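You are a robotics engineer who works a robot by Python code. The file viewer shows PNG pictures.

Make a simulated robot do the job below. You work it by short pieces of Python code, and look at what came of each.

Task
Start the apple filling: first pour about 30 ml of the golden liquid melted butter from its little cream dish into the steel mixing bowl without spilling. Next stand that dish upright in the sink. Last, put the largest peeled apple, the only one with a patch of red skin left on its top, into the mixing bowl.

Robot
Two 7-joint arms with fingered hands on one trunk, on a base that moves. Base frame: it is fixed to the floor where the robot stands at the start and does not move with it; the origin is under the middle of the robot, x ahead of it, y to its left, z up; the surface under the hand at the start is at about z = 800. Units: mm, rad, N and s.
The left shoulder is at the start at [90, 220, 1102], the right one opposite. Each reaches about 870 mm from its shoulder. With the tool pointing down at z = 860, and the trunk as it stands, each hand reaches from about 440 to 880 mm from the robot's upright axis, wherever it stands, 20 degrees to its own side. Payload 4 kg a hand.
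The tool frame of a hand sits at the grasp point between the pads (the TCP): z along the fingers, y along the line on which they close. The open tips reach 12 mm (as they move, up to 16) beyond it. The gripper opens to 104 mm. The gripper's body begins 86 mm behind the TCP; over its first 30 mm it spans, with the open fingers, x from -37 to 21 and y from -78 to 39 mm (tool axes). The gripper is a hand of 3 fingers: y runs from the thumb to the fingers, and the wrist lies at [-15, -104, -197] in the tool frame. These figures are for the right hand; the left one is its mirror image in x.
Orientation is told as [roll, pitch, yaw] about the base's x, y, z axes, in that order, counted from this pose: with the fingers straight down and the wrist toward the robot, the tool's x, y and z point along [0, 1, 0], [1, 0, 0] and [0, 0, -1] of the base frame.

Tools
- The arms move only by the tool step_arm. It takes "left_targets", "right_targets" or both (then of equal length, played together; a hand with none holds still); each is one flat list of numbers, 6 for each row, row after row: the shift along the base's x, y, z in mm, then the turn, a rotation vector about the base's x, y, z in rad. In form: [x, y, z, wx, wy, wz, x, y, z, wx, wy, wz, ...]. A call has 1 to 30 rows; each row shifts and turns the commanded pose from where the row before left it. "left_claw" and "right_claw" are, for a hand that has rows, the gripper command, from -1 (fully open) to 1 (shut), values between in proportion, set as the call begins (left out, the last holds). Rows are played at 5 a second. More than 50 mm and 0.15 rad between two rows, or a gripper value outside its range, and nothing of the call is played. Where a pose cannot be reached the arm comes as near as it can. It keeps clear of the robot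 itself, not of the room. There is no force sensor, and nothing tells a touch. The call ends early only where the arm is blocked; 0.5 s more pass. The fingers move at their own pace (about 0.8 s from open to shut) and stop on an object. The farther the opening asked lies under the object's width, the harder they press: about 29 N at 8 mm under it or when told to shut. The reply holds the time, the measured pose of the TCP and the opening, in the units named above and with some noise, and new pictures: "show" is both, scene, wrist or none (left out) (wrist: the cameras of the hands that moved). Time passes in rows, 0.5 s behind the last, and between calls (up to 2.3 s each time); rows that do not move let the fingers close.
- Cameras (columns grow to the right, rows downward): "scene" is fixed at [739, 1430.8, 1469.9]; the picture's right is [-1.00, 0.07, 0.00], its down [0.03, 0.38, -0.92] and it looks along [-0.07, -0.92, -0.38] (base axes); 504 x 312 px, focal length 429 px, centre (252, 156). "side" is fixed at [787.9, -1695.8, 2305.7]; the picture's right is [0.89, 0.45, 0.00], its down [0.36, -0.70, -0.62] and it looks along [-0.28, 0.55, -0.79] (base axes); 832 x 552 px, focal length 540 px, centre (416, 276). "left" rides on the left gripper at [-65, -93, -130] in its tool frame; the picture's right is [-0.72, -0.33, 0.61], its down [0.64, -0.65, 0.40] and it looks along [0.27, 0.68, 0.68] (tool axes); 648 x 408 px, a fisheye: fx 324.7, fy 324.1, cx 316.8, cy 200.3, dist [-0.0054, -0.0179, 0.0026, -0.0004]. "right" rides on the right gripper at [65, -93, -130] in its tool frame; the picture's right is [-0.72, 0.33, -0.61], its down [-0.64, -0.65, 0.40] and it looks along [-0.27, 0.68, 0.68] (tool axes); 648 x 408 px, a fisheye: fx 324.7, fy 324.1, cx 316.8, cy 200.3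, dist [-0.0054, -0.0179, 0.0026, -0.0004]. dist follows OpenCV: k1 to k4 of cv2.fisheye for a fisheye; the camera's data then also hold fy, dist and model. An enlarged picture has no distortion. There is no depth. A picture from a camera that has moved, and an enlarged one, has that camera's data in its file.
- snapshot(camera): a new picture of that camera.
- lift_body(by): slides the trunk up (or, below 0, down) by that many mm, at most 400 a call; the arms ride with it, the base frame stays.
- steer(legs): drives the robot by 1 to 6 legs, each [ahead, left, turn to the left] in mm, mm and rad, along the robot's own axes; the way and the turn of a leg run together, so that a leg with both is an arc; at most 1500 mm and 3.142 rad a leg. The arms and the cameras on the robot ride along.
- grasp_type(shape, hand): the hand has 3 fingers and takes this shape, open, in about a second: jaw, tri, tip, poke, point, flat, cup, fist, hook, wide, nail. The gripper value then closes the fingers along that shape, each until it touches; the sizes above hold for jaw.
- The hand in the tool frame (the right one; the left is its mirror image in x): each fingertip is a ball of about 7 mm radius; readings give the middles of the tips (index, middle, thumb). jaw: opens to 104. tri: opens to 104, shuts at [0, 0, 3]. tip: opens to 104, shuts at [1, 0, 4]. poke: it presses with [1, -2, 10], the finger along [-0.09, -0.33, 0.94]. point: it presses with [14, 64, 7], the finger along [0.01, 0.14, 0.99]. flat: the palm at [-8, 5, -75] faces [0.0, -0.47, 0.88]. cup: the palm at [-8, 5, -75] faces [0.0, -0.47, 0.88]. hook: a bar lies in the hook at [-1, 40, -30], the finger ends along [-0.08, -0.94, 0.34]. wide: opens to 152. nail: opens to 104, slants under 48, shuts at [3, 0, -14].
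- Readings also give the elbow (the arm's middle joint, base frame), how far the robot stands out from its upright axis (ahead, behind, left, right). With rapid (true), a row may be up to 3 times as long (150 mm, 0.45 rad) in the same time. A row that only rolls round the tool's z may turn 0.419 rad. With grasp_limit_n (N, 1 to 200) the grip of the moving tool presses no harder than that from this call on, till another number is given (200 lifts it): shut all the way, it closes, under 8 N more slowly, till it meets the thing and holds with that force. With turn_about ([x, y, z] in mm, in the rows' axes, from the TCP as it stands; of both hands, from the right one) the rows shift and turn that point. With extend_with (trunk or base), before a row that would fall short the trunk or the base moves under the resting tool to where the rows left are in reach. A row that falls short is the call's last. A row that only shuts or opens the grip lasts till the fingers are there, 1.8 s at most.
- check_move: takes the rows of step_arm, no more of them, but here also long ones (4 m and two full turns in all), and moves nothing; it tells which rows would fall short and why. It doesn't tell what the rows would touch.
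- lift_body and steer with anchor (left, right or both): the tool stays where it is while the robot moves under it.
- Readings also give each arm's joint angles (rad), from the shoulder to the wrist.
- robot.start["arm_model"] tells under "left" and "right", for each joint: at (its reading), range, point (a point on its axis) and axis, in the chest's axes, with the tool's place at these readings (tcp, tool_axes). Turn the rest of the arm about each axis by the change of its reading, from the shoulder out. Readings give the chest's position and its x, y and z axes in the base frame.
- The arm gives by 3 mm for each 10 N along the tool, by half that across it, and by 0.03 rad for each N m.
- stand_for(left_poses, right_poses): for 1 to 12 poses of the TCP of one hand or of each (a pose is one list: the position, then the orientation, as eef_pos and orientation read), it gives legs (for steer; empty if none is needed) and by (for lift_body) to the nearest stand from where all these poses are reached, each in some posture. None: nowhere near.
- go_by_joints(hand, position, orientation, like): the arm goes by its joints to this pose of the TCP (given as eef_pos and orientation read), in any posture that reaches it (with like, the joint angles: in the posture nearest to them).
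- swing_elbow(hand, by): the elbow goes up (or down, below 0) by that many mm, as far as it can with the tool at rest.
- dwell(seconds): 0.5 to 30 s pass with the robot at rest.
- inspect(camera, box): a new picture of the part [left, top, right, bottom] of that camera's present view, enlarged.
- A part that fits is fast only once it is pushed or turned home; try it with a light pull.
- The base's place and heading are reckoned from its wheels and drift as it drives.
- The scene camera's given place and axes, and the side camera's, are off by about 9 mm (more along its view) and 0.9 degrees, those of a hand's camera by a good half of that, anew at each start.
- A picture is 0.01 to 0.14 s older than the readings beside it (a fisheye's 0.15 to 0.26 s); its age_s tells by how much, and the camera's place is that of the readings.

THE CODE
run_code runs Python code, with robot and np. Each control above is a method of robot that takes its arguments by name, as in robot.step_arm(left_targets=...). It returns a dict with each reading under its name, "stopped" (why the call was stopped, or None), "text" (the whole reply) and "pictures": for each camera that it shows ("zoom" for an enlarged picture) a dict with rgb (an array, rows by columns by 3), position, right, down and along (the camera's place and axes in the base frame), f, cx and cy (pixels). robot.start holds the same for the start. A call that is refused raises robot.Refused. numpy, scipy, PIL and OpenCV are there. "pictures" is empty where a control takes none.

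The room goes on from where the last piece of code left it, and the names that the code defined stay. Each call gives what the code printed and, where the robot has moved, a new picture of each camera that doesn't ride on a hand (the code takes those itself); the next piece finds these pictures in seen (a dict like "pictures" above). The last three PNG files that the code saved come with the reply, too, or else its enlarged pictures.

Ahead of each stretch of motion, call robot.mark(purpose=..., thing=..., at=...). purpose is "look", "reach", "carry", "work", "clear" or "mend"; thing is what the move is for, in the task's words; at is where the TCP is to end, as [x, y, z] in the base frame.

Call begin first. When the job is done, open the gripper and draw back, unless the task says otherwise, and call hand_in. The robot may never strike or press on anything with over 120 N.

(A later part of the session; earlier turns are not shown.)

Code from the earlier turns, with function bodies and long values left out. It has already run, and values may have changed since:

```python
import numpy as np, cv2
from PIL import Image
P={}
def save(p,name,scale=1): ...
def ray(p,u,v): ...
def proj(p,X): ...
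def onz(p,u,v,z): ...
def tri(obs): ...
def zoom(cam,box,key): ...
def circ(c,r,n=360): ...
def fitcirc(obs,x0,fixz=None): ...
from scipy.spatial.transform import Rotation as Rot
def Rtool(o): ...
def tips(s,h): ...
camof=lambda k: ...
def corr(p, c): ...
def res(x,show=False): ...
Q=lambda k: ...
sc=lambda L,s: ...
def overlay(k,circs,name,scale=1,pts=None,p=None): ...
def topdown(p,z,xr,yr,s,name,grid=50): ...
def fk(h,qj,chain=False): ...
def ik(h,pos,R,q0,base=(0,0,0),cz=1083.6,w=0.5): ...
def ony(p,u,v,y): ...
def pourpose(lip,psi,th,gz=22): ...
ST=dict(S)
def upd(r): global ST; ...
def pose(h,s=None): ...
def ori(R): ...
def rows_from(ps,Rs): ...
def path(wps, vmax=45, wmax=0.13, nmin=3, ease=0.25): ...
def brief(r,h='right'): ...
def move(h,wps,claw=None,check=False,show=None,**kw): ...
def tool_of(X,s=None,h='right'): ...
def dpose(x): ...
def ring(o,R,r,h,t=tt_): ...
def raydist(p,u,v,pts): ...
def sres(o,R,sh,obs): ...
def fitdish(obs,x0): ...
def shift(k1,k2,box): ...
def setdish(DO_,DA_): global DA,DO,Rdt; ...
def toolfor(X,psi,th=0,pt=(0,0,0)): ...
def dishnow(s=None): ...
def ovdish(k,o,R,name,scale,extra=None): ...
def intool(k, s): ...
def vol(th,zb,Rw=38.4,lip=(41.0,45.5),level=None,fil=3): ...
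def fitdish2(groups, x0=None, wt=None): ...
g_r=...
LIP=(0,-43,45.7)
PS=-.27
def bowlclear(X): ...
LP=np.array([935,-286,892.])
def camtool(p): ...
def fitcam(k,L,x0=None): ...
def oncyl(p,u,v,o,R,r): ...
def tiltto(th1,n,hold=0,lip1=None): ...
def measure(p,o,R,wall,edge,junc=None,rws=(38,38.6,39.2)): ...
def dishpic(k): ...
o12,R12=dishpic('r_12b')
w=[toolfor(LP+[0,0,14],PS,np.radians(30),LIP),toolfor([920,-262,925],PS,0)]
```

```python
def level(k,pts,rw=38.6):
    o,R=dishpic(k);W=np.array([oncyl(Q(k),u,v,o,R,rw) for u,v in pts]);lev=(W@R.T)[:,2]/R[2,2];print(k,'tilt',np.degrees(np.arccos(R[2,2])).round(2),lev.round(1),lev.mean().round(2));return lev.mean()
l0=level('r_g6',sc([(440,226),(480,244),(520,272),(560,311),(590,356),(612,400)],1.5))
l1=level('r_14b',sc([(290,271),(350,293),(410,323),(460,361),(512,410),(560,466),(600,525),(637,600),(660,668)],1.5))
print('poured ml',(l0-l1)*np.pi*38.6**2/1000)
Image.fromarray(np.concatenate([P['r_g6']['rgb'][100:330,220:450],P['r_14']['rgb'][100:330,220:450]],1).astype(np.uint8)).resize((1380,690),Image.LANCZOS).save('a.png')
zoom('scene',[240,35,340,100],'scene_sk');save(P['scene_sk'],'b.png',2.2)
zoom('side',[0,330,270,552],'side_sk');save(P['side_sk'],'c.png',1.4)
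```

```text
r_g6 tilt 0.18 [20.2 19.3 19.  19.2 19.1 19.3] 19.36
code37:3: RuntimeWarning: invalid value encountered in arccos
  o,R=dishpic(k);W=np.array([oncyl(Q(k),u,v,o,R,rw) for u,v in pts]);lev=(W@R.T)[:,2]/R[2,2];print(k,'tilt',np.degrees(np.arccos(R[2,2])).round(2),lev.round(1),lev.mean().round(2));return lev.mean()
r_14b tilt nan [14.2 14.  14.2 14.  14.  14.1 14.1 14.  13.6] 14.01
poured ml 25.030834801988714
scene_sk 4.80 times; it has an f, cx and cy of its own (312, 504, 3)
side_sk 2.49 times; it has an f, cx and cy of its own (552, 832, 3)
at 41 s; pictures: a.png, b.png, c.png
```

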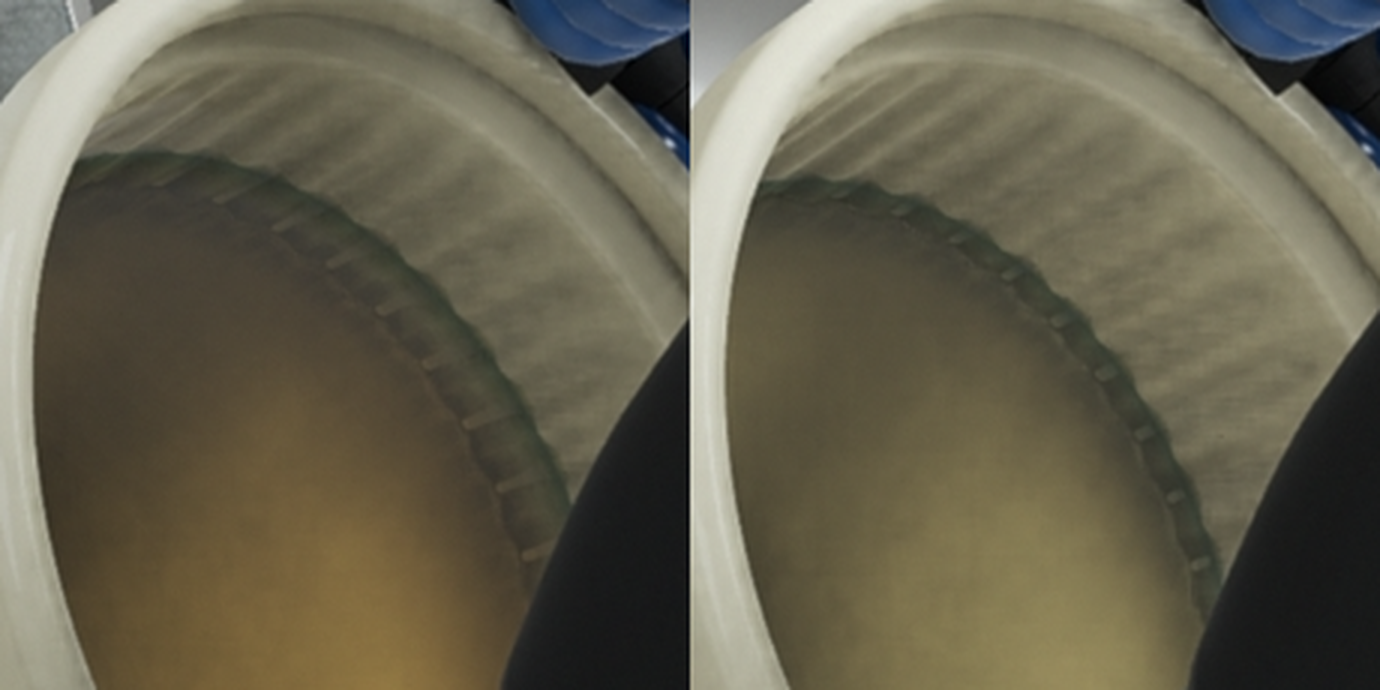

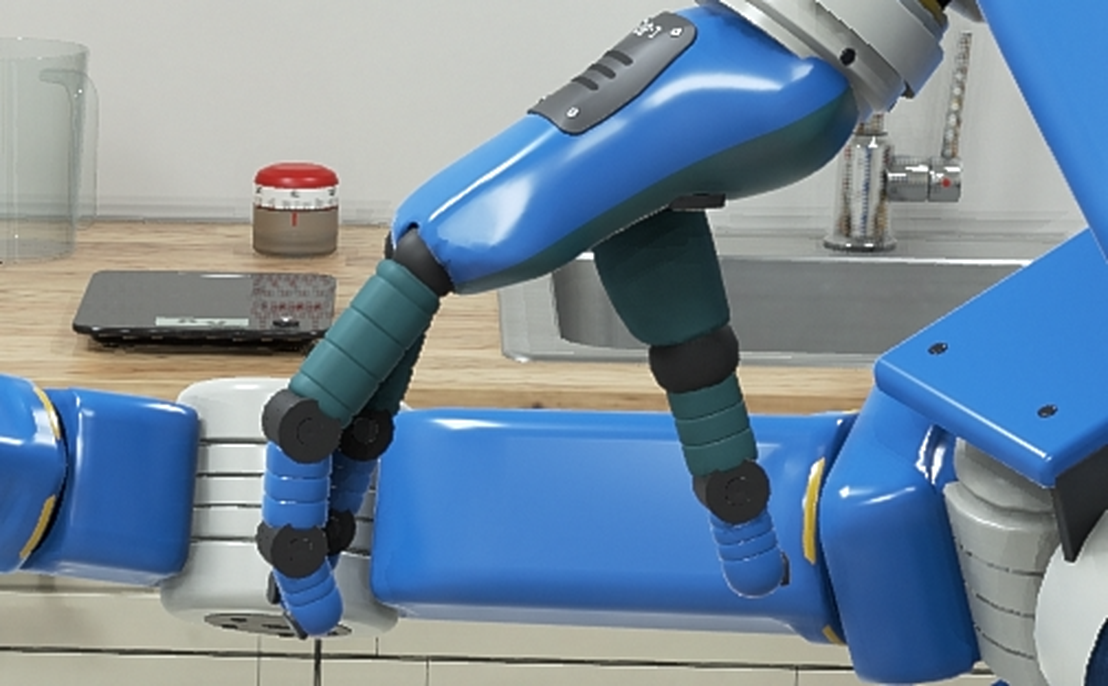

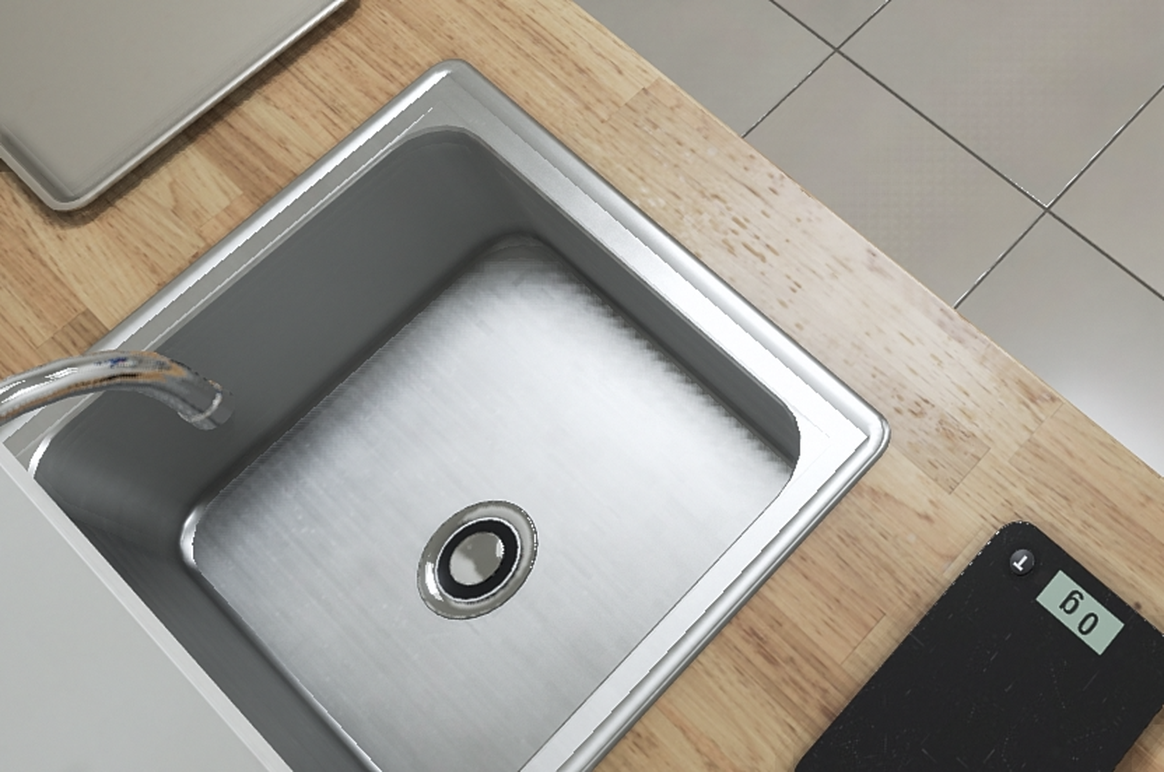

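```python
from scipy.ndimage import map_coordinates, gaussian_filter1d
def unwrap(p,o,R,az,zs,rw=38.6):
    A,Z=np.meshgrid(np.radians(az),zs);X=np.stack([rw*np.cos(A),rw*np.sin(A),Z],-1).reshape(-1,3)
    # heights are taken level with the world, not with the dish
    n=R[2];X[:,2]=X[:,2]-(X[:,0]*n[0]+X[:,1]*n[1])/n[2]
    uv=proj(p,o+X@R.T)
    return np.stack([map_coordinates(p['rgb'][...,c].astype(float),[uv[:,1]-.5,uv[:,0]-.5],order=1) for c in range(3)],-1).reshape(len(zs),len(az),3)
L14=[('top',sc([(478,121),(410,138),(355,182),(550,137),(650,210),(700,275),(348,335),(362,237),(354,410),(386,510),(440,598)],1.5)),('bot',sc([(161,465),(169,395),(196,322),(181,577),(224,657),(278,709)],1.5)),('band',sc([(287,380),(300,480),(332,562),(369,620)],1.5))]
o14,R14=fitcam('r_14',L14);o6,R6=fitcam('r_g6',g_r[1])
zs=np.arange(46,4,-.1);az=np.arange(-70,10,.2);ims=[]
for k,(o,R) in [('r_g6',dishpic('r_g6')),('r_g5',dishpic('r_g5')),('r_14',dishpic('r_14'))]:
    U=unwrap(Q(k),o,R,az,zs);im=np.ascontiguousarray(U.clip(0,255).astype(np.uint8))
    for z in range(10,46,5):cv2.line(im,(0,int((46-z)*10)),(25,int((46-z)*10)),(255,0,0),1);cv2.putText(im,str(z),(27,int((46-z)*10)+4),0,.4,(255,0,0))
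    ims.append(im)
    for lo,hi in ((-50,-35),(-35,-20),(-20,-5)):
        m=(az>lo)&(az<hi);pr=U[:,m,0].mean(1);g=gaussian_filter1d(pr,3,order=1);sel=(zs>11)&(zs<24);sel2=(zs>30)&(zs<44)
        print(k,lo,hi,'meniscus top',zs[sel][np.argmin(g[sel])].round(1),'groove',zs[sel2][np.argmin(gaussian_filter1d(pr,2)[sel2])].round(1))
Image.fromarray(np.concatenate(ims,1)).save('a.png')
Rz=Rot.from_euler('z',.5).as_matrix()
U=unwrap(Q('r_pre2'),np.array([506.95,-84,800]),Rz,az,zs)
for lo,hi in ((-50,-35),(-35,-20),(-20,-5)):
    m=(az>lo)&(az<hi);pr=U[:,m,0].mean(1);g=gaussian_filter1d(pr,3,order=1)
    print('pre',zs[sel][np.argmin(g[sel])].round(1),zs[sel2][np.argmin(gaussian_filter1d(pr,2)[sel2])].round(1))
zoom('side',[632,214,670,248],'side_14b');save(P['side_14b'],'b.png',1.3);save(P['side_6'],'c.png',1.3)
```

```text
d [ 2.  -0.2  2.5] [-0.18 -0.14] rms 0.2 tilt 0.41
d [ 2.5 -0.3  2.7] [ 0.18 -0.12] rms 0.21 tilt 0.94
r_g6 -50 -35 meniscus top 20.1 groove 44.0
r_g6 -35 -20 meniscus top 20.0 groove 42.3
r_g6 -20 -5 meniscus top 19.9 groove 42.3
r_g5 -50 -35 meniscus top 20.0 groove 42.6
r_g5 -35 -20 meniscus top 20.1 groove 42.4
r_g5 -20 -5 meniscus top 20.3 groove 42.4
r_14 -50 -35 meniscus top 13.7 groove 37.4
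r_14 -35 -20 meniscus top 13.7 groove 43.2
r_14 -20 -5 meniscus top 13.7 groove 43.0
pre 21.5 44.0
pre 21.4 44.0
pre 21.5 44.0
side_14b 16.00 times; it has an f, cx and cy of its own (552, 832, 3)
at 41 s; pictures: a.png, b.png, c.png
```

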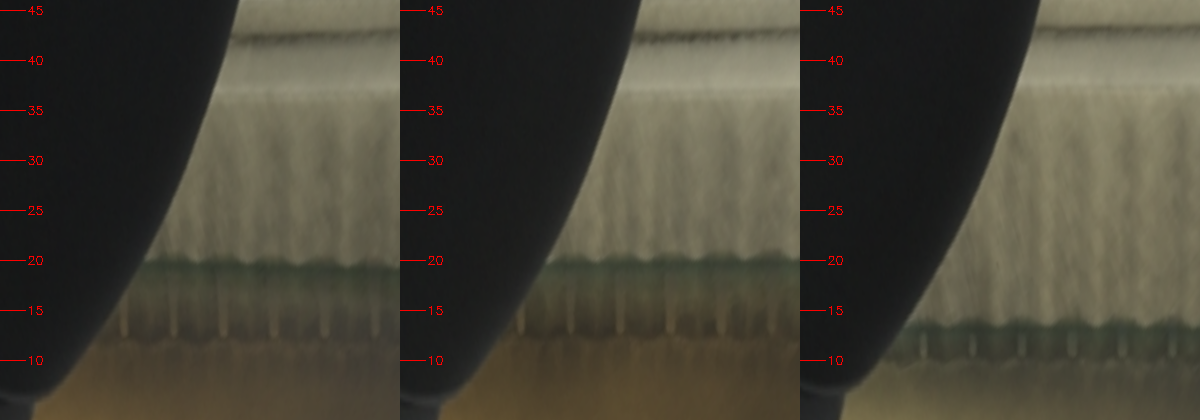

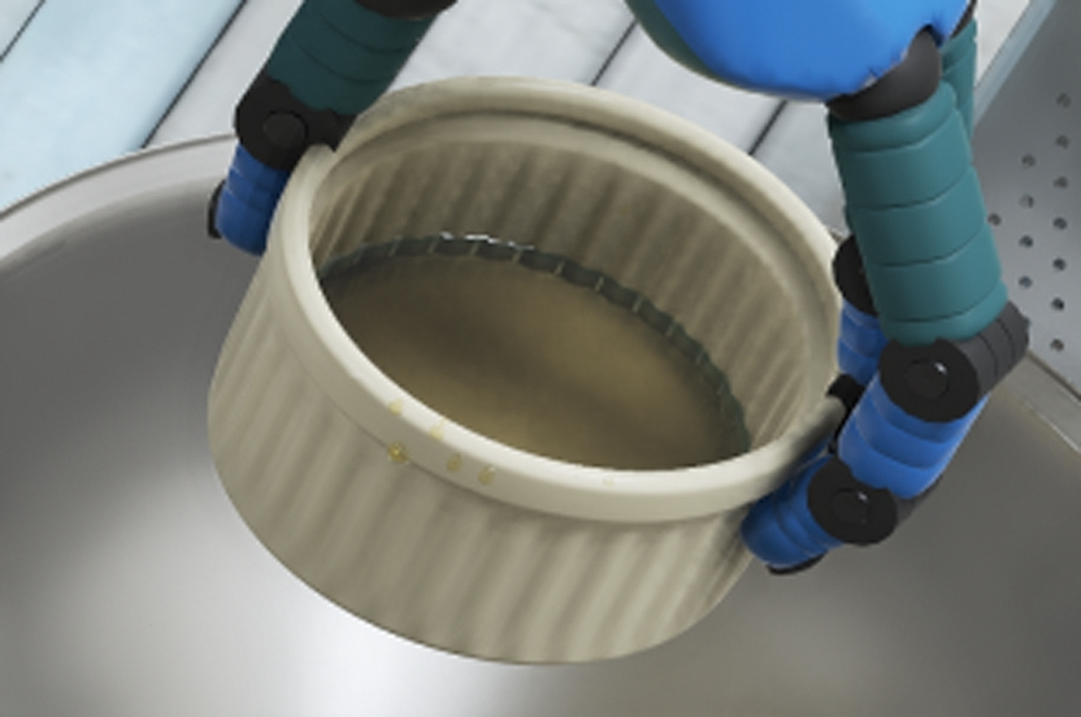

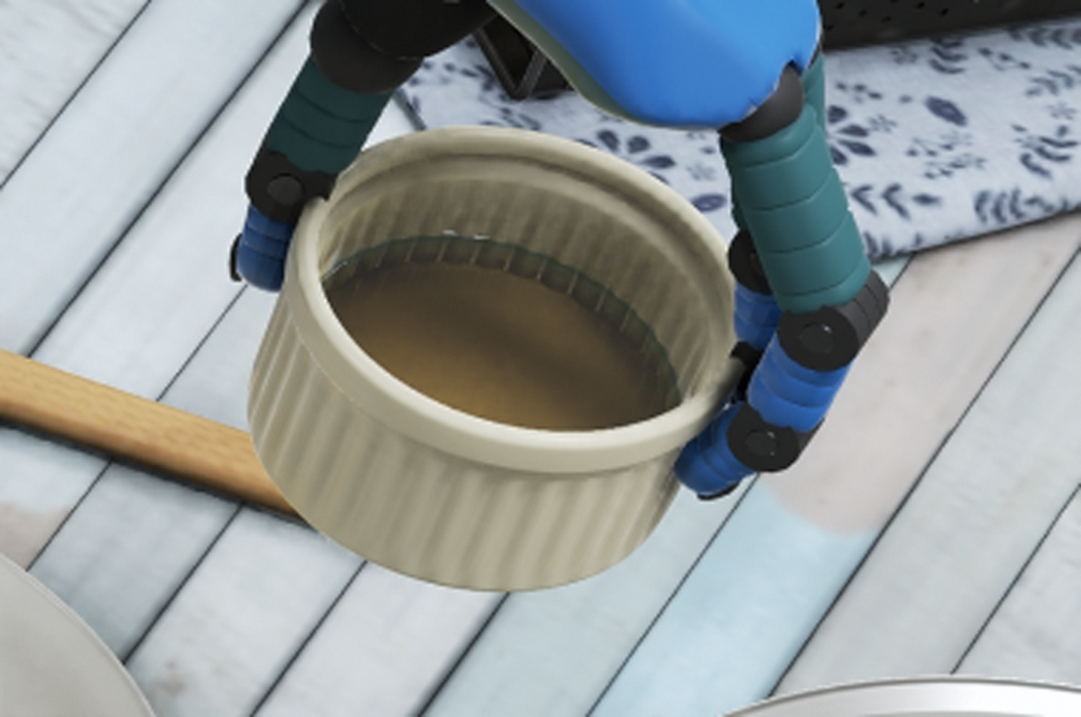

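```python
qs=Q('side_sk');qc=Q('scene_sk')
print('disp',tri([(qs,1124/1.4,623/1.4),(qc,155/2.2,326/2.2)]),tri([(qs,1059/1.4,570/1.4),(qc,254/2.2,326/2.2)]))
print('sink corner',tri([(qs,888/1.4,432/1.4),(qc,504/2.2,359/2.2)]))
ZC=905
for n,(u,v) in dict(edge1=(572,0),edge2=(1164,478),c1=(455,60),c2=(888,432),inFL=(455,128),inFR=(798,440),inBL=(30,470),inR=(520,772)).items(): print(n,onz(qs,u/1.4,v/1.4,ZC).round())
for z in (760,730,700,670):
    print(z,'drain',onz(qs,477/1.4,559/1.4,z).round(),'floor FL',onz(qs,520/1.4,236/1.4,z).round(),'BL',onz(qs,185/1.4,545/1.4,z).round())
topdown(qs,ZC,(-450,450),(-2000,-1200),1,'a.png',grid=100)
topdown(Q('side_0'),0,(-900,1200),(-1500,700),.45,'b.png',grid=200)
zoom('scene',[280,0,380,90],'scene_tap');save(P['scene_tap'],'c.png',2)
```

```text
disp (array([  441.1, -1492.9,   919.7]), array([4.5, 4.5])) (array([  379.3, -1484.5,   920. ]), array([2.5, 2.5]))
sink corner (array([  212.9, -1460.5,   903.7]), array([8.5, 8.5]))
edge1 [ -266. -1287.   905.]
edge2 [  403. -1393.   905.]
c1 [ -311. -1376.   905.]
c2 [  204. -1459.   905.]
inFL [ -264. -1423.   905.]
inFR [  149. -1495.   905.]
inBL [ -332. -1772.   905.]
inR [  129. -1756.   905.]
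760 drain [  -79. -1665.   760.] floor FL [ -246. -1447.   760.] BL [ -290. -1764.   760.]
730 drain [  -96. -1665.   730.] floor FL [ -266. -1442.   730.] BL [ -311. -1765.   730.]
700 drain [ -113. -1664.   700.] floor FL [ -286. -1437.   700.] BL [ -332. -1767.   700.]
670 drain [ -130. -1664.   670.] floor FL [ -307. -1433.   670.] BL [ -353. -1768.   670.]
scene_tap 3.47 times; it has an f, cx and cy of its own (312, 504, 3)
at 41 s; pictures: a.png, b.png, c.png
```

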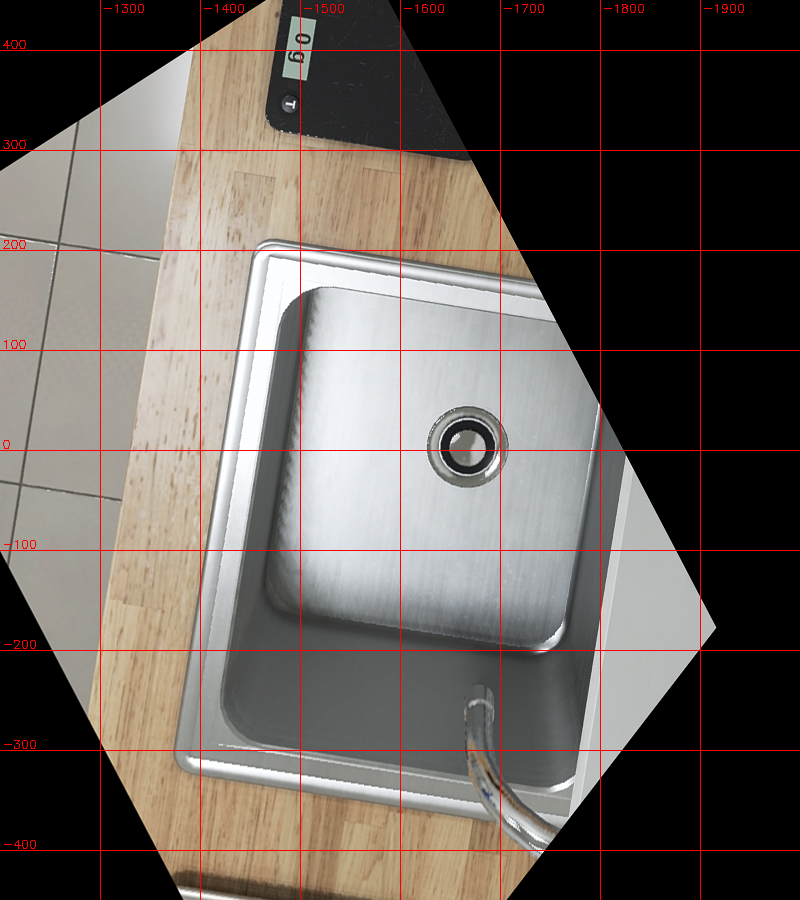

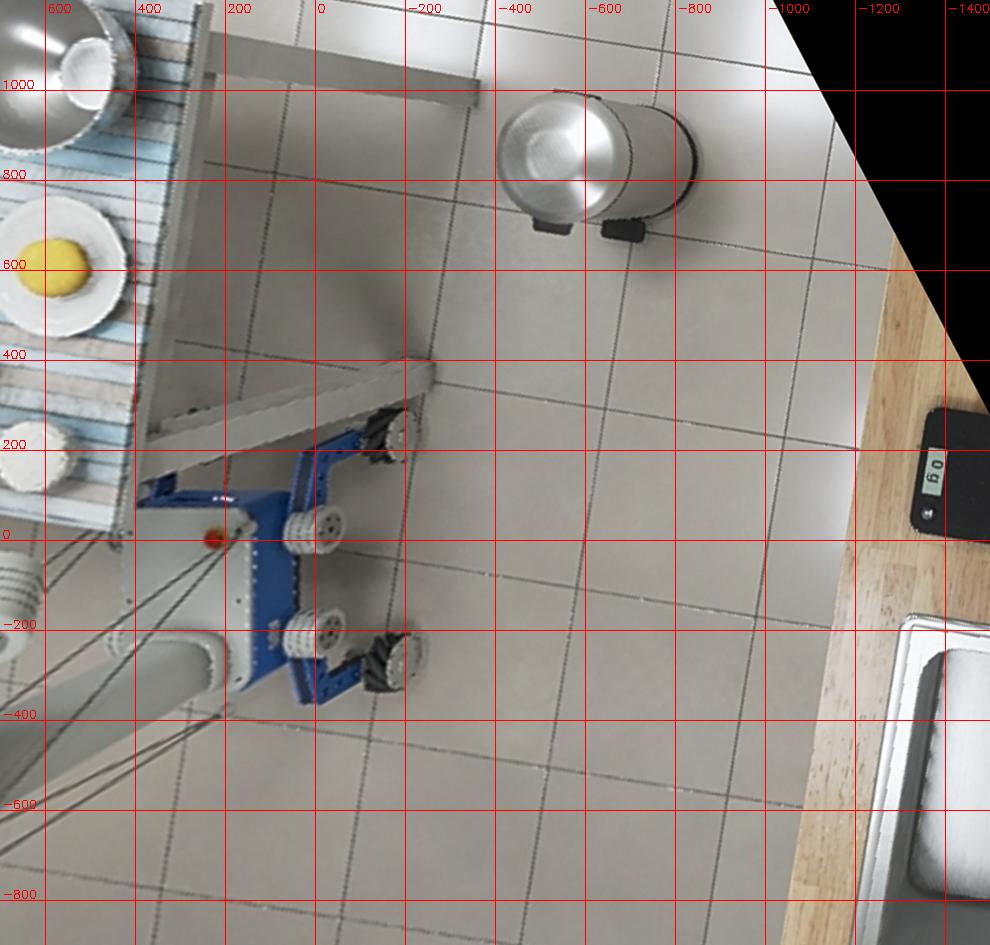

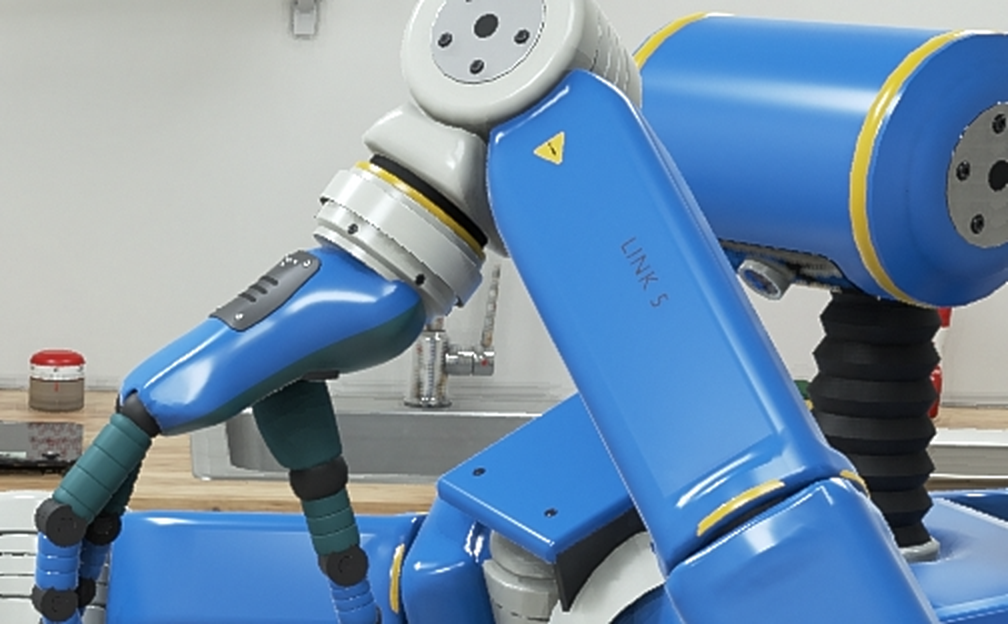

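```python
ang=np.radians(-9.0);Uu=np.array([np.cos(ang),np.sin(ang)]);Vv=np.array([-np.sin(ang),np.cos(ang)])
room=lambda u,v:u*Uu+v*Vv
toroom=lambda X:np.array([np.array(X)[...,:2]@Uu,np.array(X)[...,:2]@Vv])
HS=ang-np.pi/2
qc_=np.array(ST['right_joint angles'])
for cz in (1084,1150,1200,1260):
  for dpsi in (0,.3):
    B=np.r_[room(270,-945),HS];q_=qc_
    out=[]
    for z in (980,900,820,740):
        p,R=toolfor(np.r_[room(60,-1615),z],HS+dpsi);q_,e,mg=ik('right',p,R,q_,B,cz)
        ch=fk('right',q_,True)[2];out.append((round(e),round(mg,2),[int(x) for x in ch[3]+[0,0,cz]],int(ch[5][2]+cz)))
    print(cz,dpsi,out[0],out[-1])
def simlegs(b,legs,n=40):
    b=np.array(b,float);T=[b.copy()]
    for a,l,t in legs:
        for i in range(n):
            h=b[2]+t/n/2;b=b+[(a*np.cos(h)-l*np.sin(h))/n,(a*np.sin(h)+l*np.cos(h))/n,t/n];T.append(b.copy())
    return np.array(T)
def legto(b,g):
    t=g[2]-b[2];d=Rot.from_euler('z',-(b[2]+t/2)).as_matrix()[:2,:2]@(np.array(g[:2])-b[:2]);k=1 if abs(t)<1e-6 else (t/2)/np.sin(t/2)
    return [float(round(d[0]*k,1)),float(round(d[1]*k,1)),float(round(t,4))]
def legs_via(b,gs):
    out=[];b=np.array(b,float)
    for g in gs: out.append(legto(b,g));b=np.array(g,float)
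    return out
LEG=np.array([[335,-258],[395,-267],[405,-207],[345,-197]])
def rectdist(T,pts,hx=(-307,307),hy=240):
    m=[]
    for b in T:
        q=(pts-b[:2])@Rot.from_euler('z',b[2]).as_matrix()[:2,:2]
        m.append(np.hypot(np.maximum(0,np.maximum(hx[0]-q[:,0],q[:,0]-hx[1])),np.maximum(0,abs(q[:,1])-hy)).min())
    return np.array(m)
b0=ST['robot x, y, heading']
gs=[[-110,30,0.0],[-120,-480,-1.15],list(np.r_[room(270,-945),HS])]
legs=legs_via(b0,gs);T=simlegs(b0,legs);print(legs,T[-1]);print(rectdist(T,LEG)[::6].round())
edge=np.array([room(u,-1313) for u in range(-800,1200,20)]);print(rectdist(T,edge)[::6].round())
```

```text
1084 0 (0, np.float64(0.51), [340, -417, 1078], 1197) (0, np.float64(0.87), [308, -415, 967], 957)
1084 0.3 (0, np.float64(0.66), [327, -432, 1074], 1197) (0, np.float64(0.92), [293, -429, 963], 957)
1150 0 (0, np.float64(0.6), [330, -423, 1112], 1197) (0, np.float64(0.99), [301, -402, 1004], 957)
1150 0.3 (0, np.float64(0.77), [316, -439, 1112], 1197) (0, np.float64(1.03), [288, -416, 1003], 957)
1200 0 (0, np.float64(0.67), [323, -424, 1137], 1197) (0, np.float64(1.09), [296, -387, 1033], 957)
1200 0.3 (0, np.float64(0.82), [309, -441, 1141], 1197) (0, np.float64(1.15), [286, -401, 1034], 957)
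1260 0 (0, np.float64(0.76), [315, -422, 1168], 1197) (0, np.float64(1.02), [293, -363, 1069], 957)
1260 0.3 (0, np.float64(0.85), [302, -439, 1176], 1197) (0, np.float64(1.06), [287, -377, 1073], 957)
[[-222.0, -16.6, -0.121], [284.4, -458.3, -1.15], [530.0, 174.0, -0.5779]] [ 118.85623818 -975.59745401   -1.7279    ]
[ 43.  37.  30.  24.  49.  85. 123. 139. 121.  72.   0.  56. 159. 243.
 245. 205. 158. 168. 246. 339. 436.]
[1075. 1067. 1061. 1055. 1050. 1046. 1042. 1035.  975.  855.  739.  632.
  537.  455.  398.  346.  292.  235.  178.  120.   61.]
at 41 s; pictures: none, as the robot has not moved
```

```python
GS=list(np.r_[room(270,-945),HS]);best=[]
for x1 in (-120,-160,-200,-250):
  for y1 in (40,0,-60):
    for h1 in (0.05,-.15,-.35):
      for x2 in (-60,-120,-180):
        for y2 in (-450,-600):
          for h2 in (-1.3,-1.55,HS):
            legs=legs_via(b0,[[x1,y1,h1],[x2,y2,h2],GS]);T=simlegs(b0,legs,12);d=rectdist(T,LEG)
            L=np.linalg.norm(np.diff(T[:,:2],axis=0),axis=1).sum()
            if d[:6].min()>30 and d[6:].min()>90:best.append((round(L),x1,y1,h1,x2,y2,h2,d[:6].min().round(),d[6:].min().round()))
for b in sorted(best)[:8]:print(b)
best=[]
for x1 in range(-400,-100,40):
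  for y1 in range(-200,80,40):
    for h1 in np.arange(-1.6,.2,.15):
        legs=legs_via(b0,[[x1,y1,h1],GS]);T=simlegs(b0,legs,16);d=rectdist(T,LEG);L=np.linalg.norm(np.diff(T[:,:2],axis=0),axis=1).sum()
        if d[:6].min()>30 and d[6:].min()>90:best.append((round(L),x1,y1,h1.round(2),d[:6].min().round(),d[6:].min().round()))
for b in sorted(best)[:8]:print(b)
print(onz(Q('side_0'),338,103,0),onz(Q('side_0'),85,272,0))
```

```text
[-1191.10661704   936.04652047     0.        ] [-1579.96513894  -949.81581346     0.        ]
at 41 s; pictures: none, as the robot has not moved
```

```python
best=[]
for x1 in (-80,-120,-160,-200):
  for y1 in (80,50,20):
    for h1 in (0.12,0.0,-.15):
      for x2 in (-60,-120,-180):
        for y2 in (-450,-600,-700):
          for h2 in (-.9,-1.3,-1.55,HS):
            legs=legs_via(b0,[[x1,y1,h1],[x2,y2,h2],GS]);T=simlegs(b0,legs,12);d=rectdist(T,LEG)
            L=np.linalg.norm(np.diff(T[:,:2],axis=0),axis=1).sum()
            if d[:12].min()>35 and d[12:].min()>85:best.append((round(L),x1,y1,h1,x2,y2,h2,float(d[:12].min().round()),float(d[12:].min().round())))
for b in sorted(best)[:6]:print(b)
best=[]
for x1 in range(-400,-60,30):
  for y1 in range(-200,120,30):
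    for h1 in np.arange(-1.6,.3,.1):
        legs=legs_via(b0,[[x1,y1,h1],GS]);T=simlegs(b0,legs,16);d=rectdist(T,LEG);L=np.linalg.norm(np.diff(T[:,:2],axis=0),axis=1).sum()
        if d[:16].min()>35 and d[16:].min()>85:best.append((round(L),x1,y1,float(h1.round(2)),float(d[:16].min().round()),float(d[16:].min().round())))
for b in sorted(best)[:6]:print(b)
```

```text
at 41 s; pictures: none, as the robot has not moved
```

```python
print(b0,rectdist(np.array([b0]),LEG))
for gs in ([[-130,60,.12],[-130,-560,-1.3],GS],[[-140,70,.1],GS],[[-140,70,.1],[-110,-560,-.5],GS],[[-140,70,.1],[-40,-720,-.9],GS]):
    legs=legs_via(b0,gs);T=simlegs(b0,legs,10);print(legs);print(rectdist(T,LEG).round(),np.linalg.norm(np.diff(T[:,:2],axis=0),axis=1).sum().round());print(rectdist(T,edge).min().round())
```

```text
[110.5, 60.0, 0.121] [43.42623797]
[[-238.8, 28.9, -0.001], [375.7, -561.2, -1.42], [432.4, 226.5, -0.4279]]
[ 43.  46.  49.  52.  55.  59.  72.  89. 109. 130. 152. 124. 114.  79.
  28.   0.  42. 124. 193. 249. 289. 258. 224. 194. 186. 201. 236. 284.
 333. 385. 436.] 1404.0
60.0
[[-247.9, 37.6, -0.021], [1082.4, -611.4, -1.8279]]
[ 43.  47.  50.  53.  56.  63.  78.  98. 120. 143. 166.  80.   0.   0.
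   0.   0.   0.  15. 142. 293. 437.] 1494.0
60.0
[[-247.9, 37.6, -0.021], [156.9, -620.8, -0.6], [505.1, 23.5, -1.2279]]
[ 43.  47.  50.  53.  56.  63.  78.  98. 120. 143. 166. 144. 136. 129.
 117.  98.  72.  51.  82. 160. 238. 260. 267. 260. 240. 206. 191. 224.
 289. 361. 436.] 1397.0
61.0
[[-247.9, 37.6, -0.021], [416.9, -718.3, -1.0], [296.0, 91.3, -0.8279]]
[ 43.  47.  50.  53.  56.  63.  78.  98. 120. 143. 166. 124. 101.  66.
  16.   0.  33. 122. 204. 277. 341. 318. 289. 258. 241. 244. 266. 302.
 344. 391. 436.] 1391.0
61.0
at 41 s; pictures: none, as the robot has not moved
```

```python
from scipy.optimize import minimize
def cost(x):
    legs=legs_via(b0,[[x[0],x[1],x[2]/300],[x[3],x[4],x[5]/300],GS]);T=simlegs(b0,legs,12);d=rectdist(T,LEG)
    s=np.r_[0,np.cumsum(np.linalg.norm(np.diff(T[:,:2],axis=0),axis=1))];need=np.minimum(95,41+.25*np.maximum(0,s-80))
    return s[-1]+200*np.abs(np.diff(T[:,2])).sum()+20*np.maximum(0,need-d).sum()+20*np.maximum(0,59-rectdist(T,edge)).sum()
for x0 in ([-140,70,30,-130,-560,-100],[-140,60,0,-140,-100,-480]):
    s=minimize(cost,x0,method='Nelder-Mead',options=dict(maxfev=900,initial_simplex=np.r_[[x0],x0+40*np.eye(6)]));x=s.x
    legs=legs_via(b0,[[x[0],x[1],x[2]/300],[x[3],x[4],x[5]/300],GS]);T=simlegs(b0,legs,10)
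    print(round(s.fun),x.round(),legs);print(rectdist(T,LEG).round(),rectdist(T,edge).min().round())
```

```text
1706 [ -69.   48.   35. -166. -464. -127.] [[-179.5, 9.2, -0.0059], [-17.8, -526.6, -0.5369], [629.6, 7.1, -1.306]]
[ 43.  44.  45.  46.  47.  47.  48.  53.  63.  77.  91.  86.  92. 103.
 110. 112. 108. 100.  97. 115. 166. 193. 218. 226. 219. 196. 163. 187.
 262. 346. 436.] 61.0
1718 [-120.   42.   38. -195. -149. -457.] [[-231.3, 10.1, 0.0045], [73.6, -217.5, -1.6484], [809.7, 358.8, -0.2049]]
[ 43.  45.  46.  47.  48.  50.  60.  76.  95. 115. 136. 152. 175. 176.
 160. 128.  94. 111. 167. 233. 284. 250. 214. 176. 137.  95. 109. 182.
 266. 351. 436.] 61.0
at 41 s; pictures: none, as the robot has not moved
```

```python
def base_now(): return np.array(ST['robot x, y, heading'])
def rel2w(X,b=None):
    b=base_now() if b is None else b;return np.r_[b[:2]+Rot.from_euler('z',b[2]).as_matrix()[:2,:2]@np.array(X[:2]),X[2]]
gs=[[-75,48,.12],[-170,-465,-.42],GS];legs=legs_via(b0,gs);T=simlegs(b0,legs,10)
print(np.array([toroom(rel2w([660,-205,0],b)) for b in T[20:]]).round().tolist())
SPOT=np.r_[room(58,-1615),740]
robot.mark(purpose='carry',thing='little cream dish to the sink',at=[float(round(x)) for x in SPOT+[0,0,29]])
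r=upd(robot.lift_body(by=120));brief(r)
h=base_now()[2]
r=move('right',[toolfor(rel2w([590,-212,1000]),h+.1)],vmax=35,wmax=.1,ease=.3)
zoom('right',[215,150,400,385],'r_15');print(shift('r_14','r_15',[200,70,380,160]),shift('r_14','r_15',[130,220,235,440]),r['right_fingertips'])
```

```text
[[489.0, -855.0], [496.0, -948.0], [490.0, -1040.0], [473.0, -1131.0], [444.0, -1219.0], [404.0, -1302.0], [354.0, -1380.0], [293.0, -1450.0], [224.0, -1511.0], [148.0, -1564.0], [65.0, -1605.0]]
t 43.0 right [924.8, -253.1, 1071.7] [-0.061, -0.085, -0.27] gap 86.8 q [1.19, 0.951, -0.744, 1.042, 0.813, -1.258, 0.642] elbow [502.2, -312.9, 1193.5] base [110.4, 60.0, 0.121] chest [115.4, 58.1, 1201.5]
t 46.2 right [722.0, -72.2, 1030.4] [-0.063, -0.082, 0.219] gap 86.8 q [0.897, 1.117, -0.717, 2.054, 0.85, -1.384, 0.908] elbow [447.6, -375.9, 1153.9] base [110.5, 60.0, 0.121] chest [114.1, 58.7, 1205.3]
r_15 2.39 times; it has an f, cx and cy of its own (648, 648, 3)
(0, 0, 0.75) (1, 0, 0.89) [[5.4, 51.3, 5.1], [-12.4, 45.5, 5.3], [0.0, -48.1, 2.3]]
at 46 s; pictures: scene, side, 101_zoom.png
```

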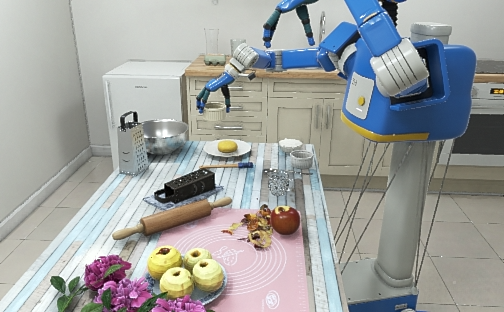

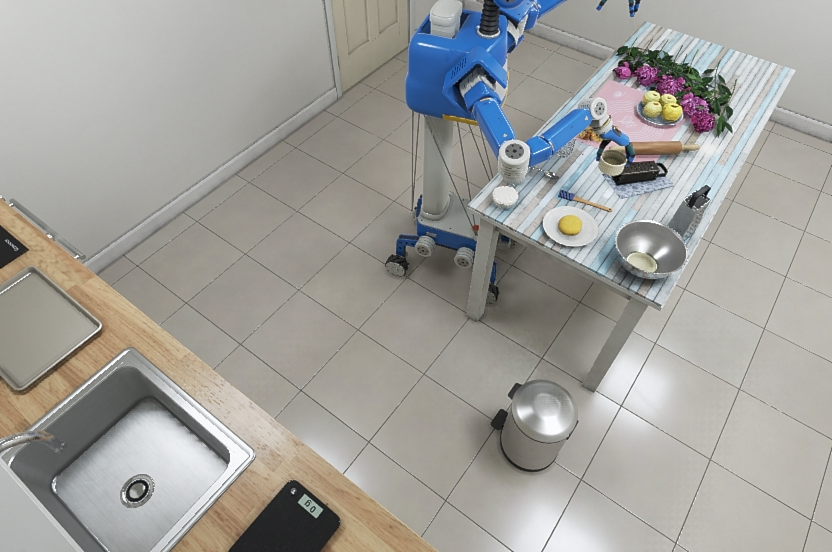

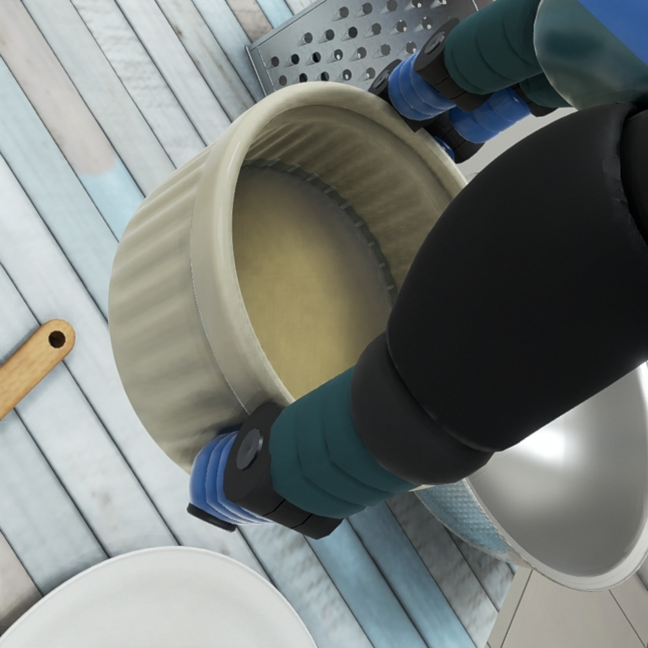

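```python
legs=legs_via(base_now(),gs)
r=upd(robot.steer(legs=legs[:2]));brief(r)
zoom('right',[215,150,400,385],'r_16');print(shift('r_15','r_16',[200,70,380,160]),shift('r_15','r_16',[130,220,235,440]),r['right_fingertips'])
P['side_16']=robot.snapshot(camera='side')['pictures']['side']
uv=proj(Q('side_16'),[rel2w([245,-238,62]),rel2w([-242,-238,62])]);print(uv)
c_=uv.mean(0);zoom('side',[int(c_[0]-90),int(c_[1]-70),int(c_[0]+90),int(c_[1]+60)],'side_16b')
overlay('side_16b',[],'a.png',1,pts=[rel2w([245,-238,62]),rel2w([-242,-238,62])])
```

```text
t 50.6 right [286.4, -895.2, 1031.4] [-0.066, -0.082, -0.316] gap 86.8 q [0.899, 1.115, -0.717, 2.053, 0.848, -1.386, 0.906] elbow [-107.1, -1019.8, 1155.6] base [-175.3, -473.3, -0.413] chest [-170.1, -472.4, 1204.7]
r_16 2.39 times; it has an f, cx and cy of its own (648, 648, 3)
(0, 0, 0.88) (0, 0, 0.92) [[5.4, 51.3, 5.1], [-11.5, 46.9, 5.0], [0.0, -48.1, 2.3]]
[[344.50896899 362.42130094]
 [289.89859416 294.76355666]]
side_16b 4.25 times; it has an f, cx and cy of its own (552, 832, 3)
at 51 s; pictures: scene, side, a.png
```

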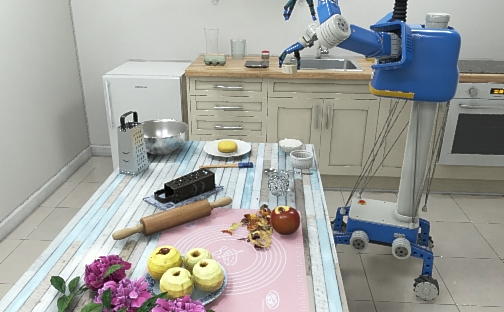

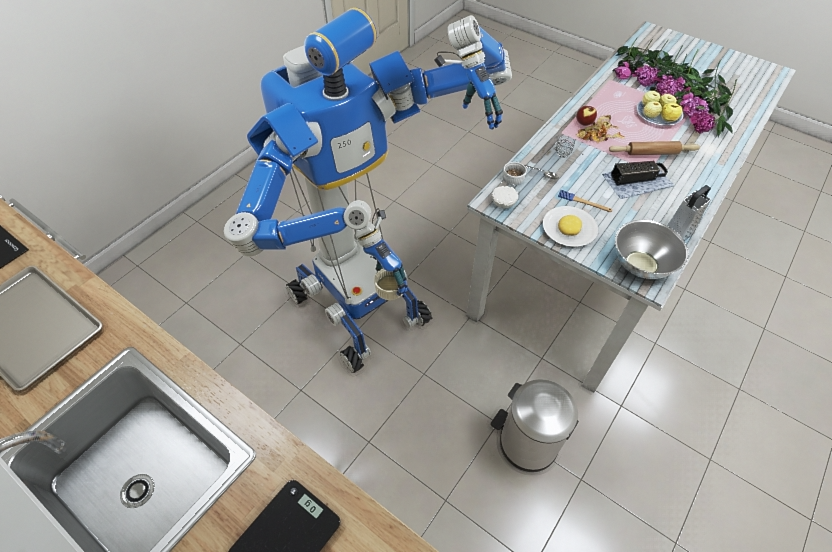

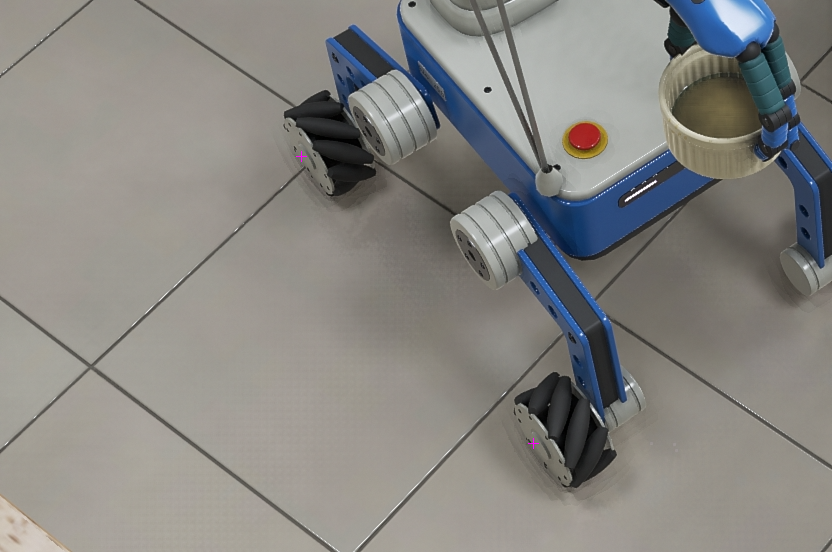

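```python
zoom('scene',[270,0,390,85],'scene_tap');save(P['scene_tap'],'a.png',2.2)
P['r_16f']=robot.snapshot(camera='right')['pictures']['right'];save(P['r_16f'],'b.png',1.6)
d=ray(qs,205/1.4,415/1.4);o_=qs['position']
for z in (1050,1100,1150):X=o_+d*(z-o_[2])/d[2];print(z,toroom(X).round(),(proj(Q('scene_tap'),X)*2.2).round())
```

```text
scene_tap 3.67 times; it has an f, cx and cy of its own (312, 504, 3)
1050 [  121. -1686.] [[556. 337.]]
1100 [  158. -1680.] [[520. 280.]]
1150 [  195. -1675.] [[483. 222.]]
at 51 s; pictures: a.png, b.png
```

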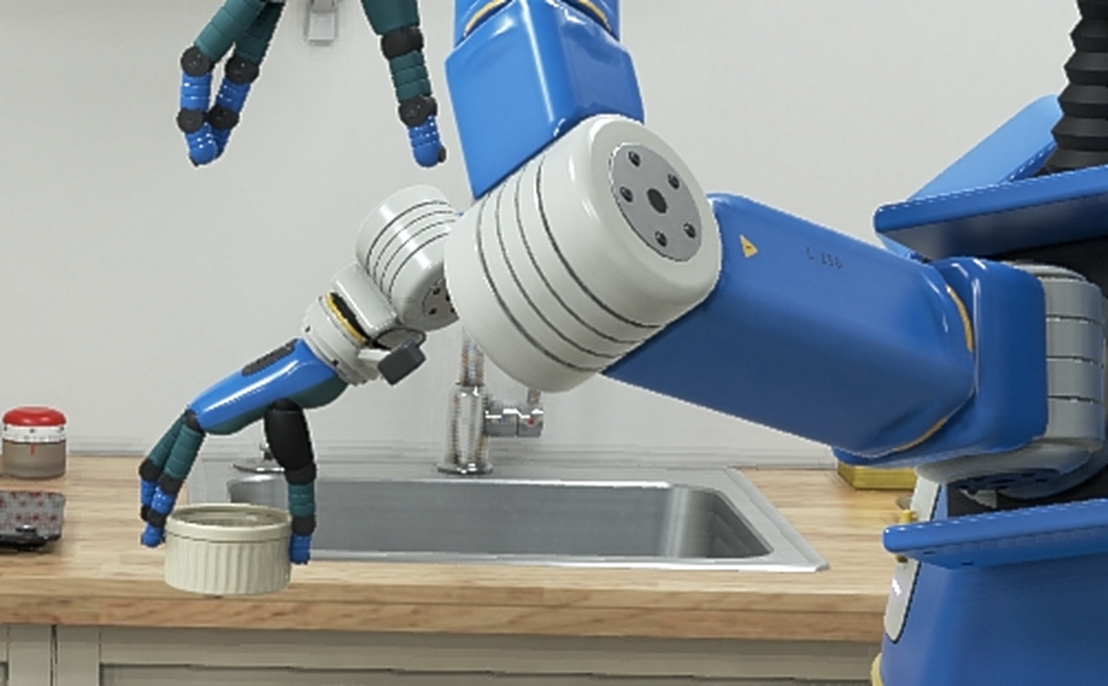

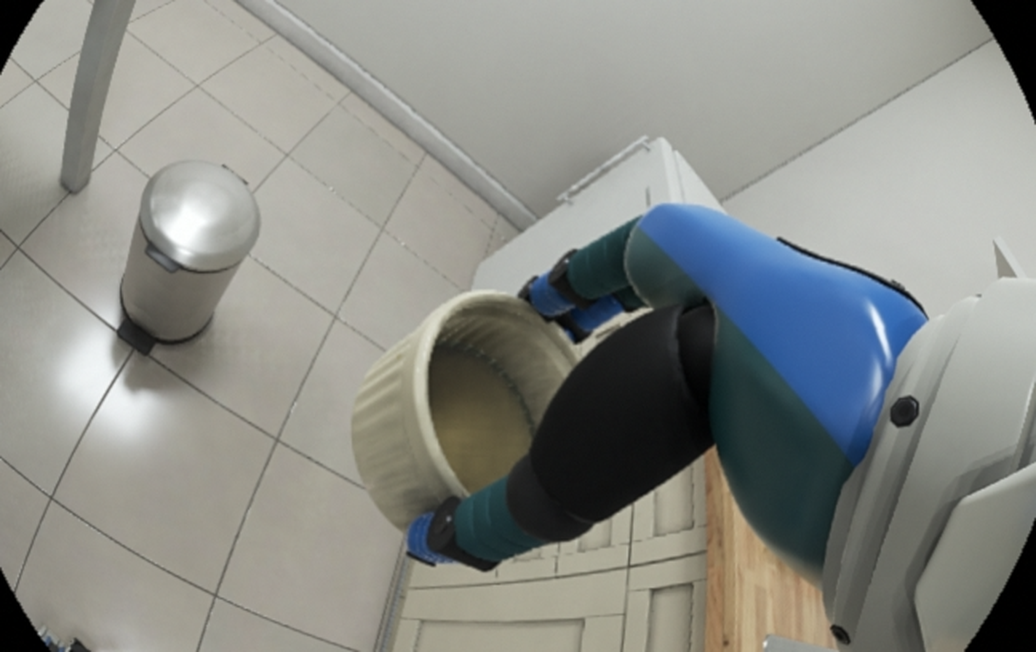

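```python
leg=legto(base_now(),GS);T=simlegs(base_now(),[leg],20);print(leg,rectdist(T,LEG).min(),rectdist(T,edge).min())
r=upd(robot.steer(legs=[leg]));brief(r)
zoom('right',[215,150,400,385],'r_17');print(shift('r_16','r_17',[200,70,380,160]),shift('r_16','r_17',[130,220,235,440]),r['right_fingertips'])
P['r_17f']=robot.snapshot(camera='right')['pictures']['right']
rm=lambda u,v,z:np.r_[room(u,v),z]
marks=[rm(172,-1659,740),rm(-58,-1440,905),rm(402,-1440,905),rm(402,-1810,905),rm(-58,-1810,905),rm(172,-1680,1118)]
overlay('r_17f',[(SPOT,45,(255,0,0)),(rm(172,-1659,740),45,(0,0,255))],'a.png',2,pts=marks)
P['l_17f']=robot.snapshot(camera='left')['pictures']['left']
overlay('l_17f',[(SPOT,45,(255,0,0)),(rm(172,-1659,740),45,(0,0,255))],'b.png',2,pts=marks)
zoom('side',[0,300,290,552],'side_17');ovdish('side_17',*dishnow(),'c.png',1.4)
```

```text
[626.0, 18.4, -1.3149] 168.73802062657154 60.8811139160818
t 54.7 right [-164.7, -1535.6, 1030.5] [-0.063, -0.082, -1.623] gap 86.8 q [0.899, 1.115, -0.717, 2.053, 0.85, -1.386, 0.906] elbow [-383.4, -1191.3, 1156.8] base [125.2, -983.7, -1.722] chest [123.0, -984.2, 1204.6]
r_17 2.39 times; it has an f, cx and cy of its own (648, 648, 3)
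(-11, 13, 0.52) (-3, 3, 0.73) [[5.3, 50.6, 4.7], [-12.4, 46.1, 5.3], [-0.8, -47.5, 3.3]]
side_17 2.19 times; it has an f, cx and cy of its own (552, 832, 3)
at 55 s; pictures: scene, side, a.png, b.png, c.png
```

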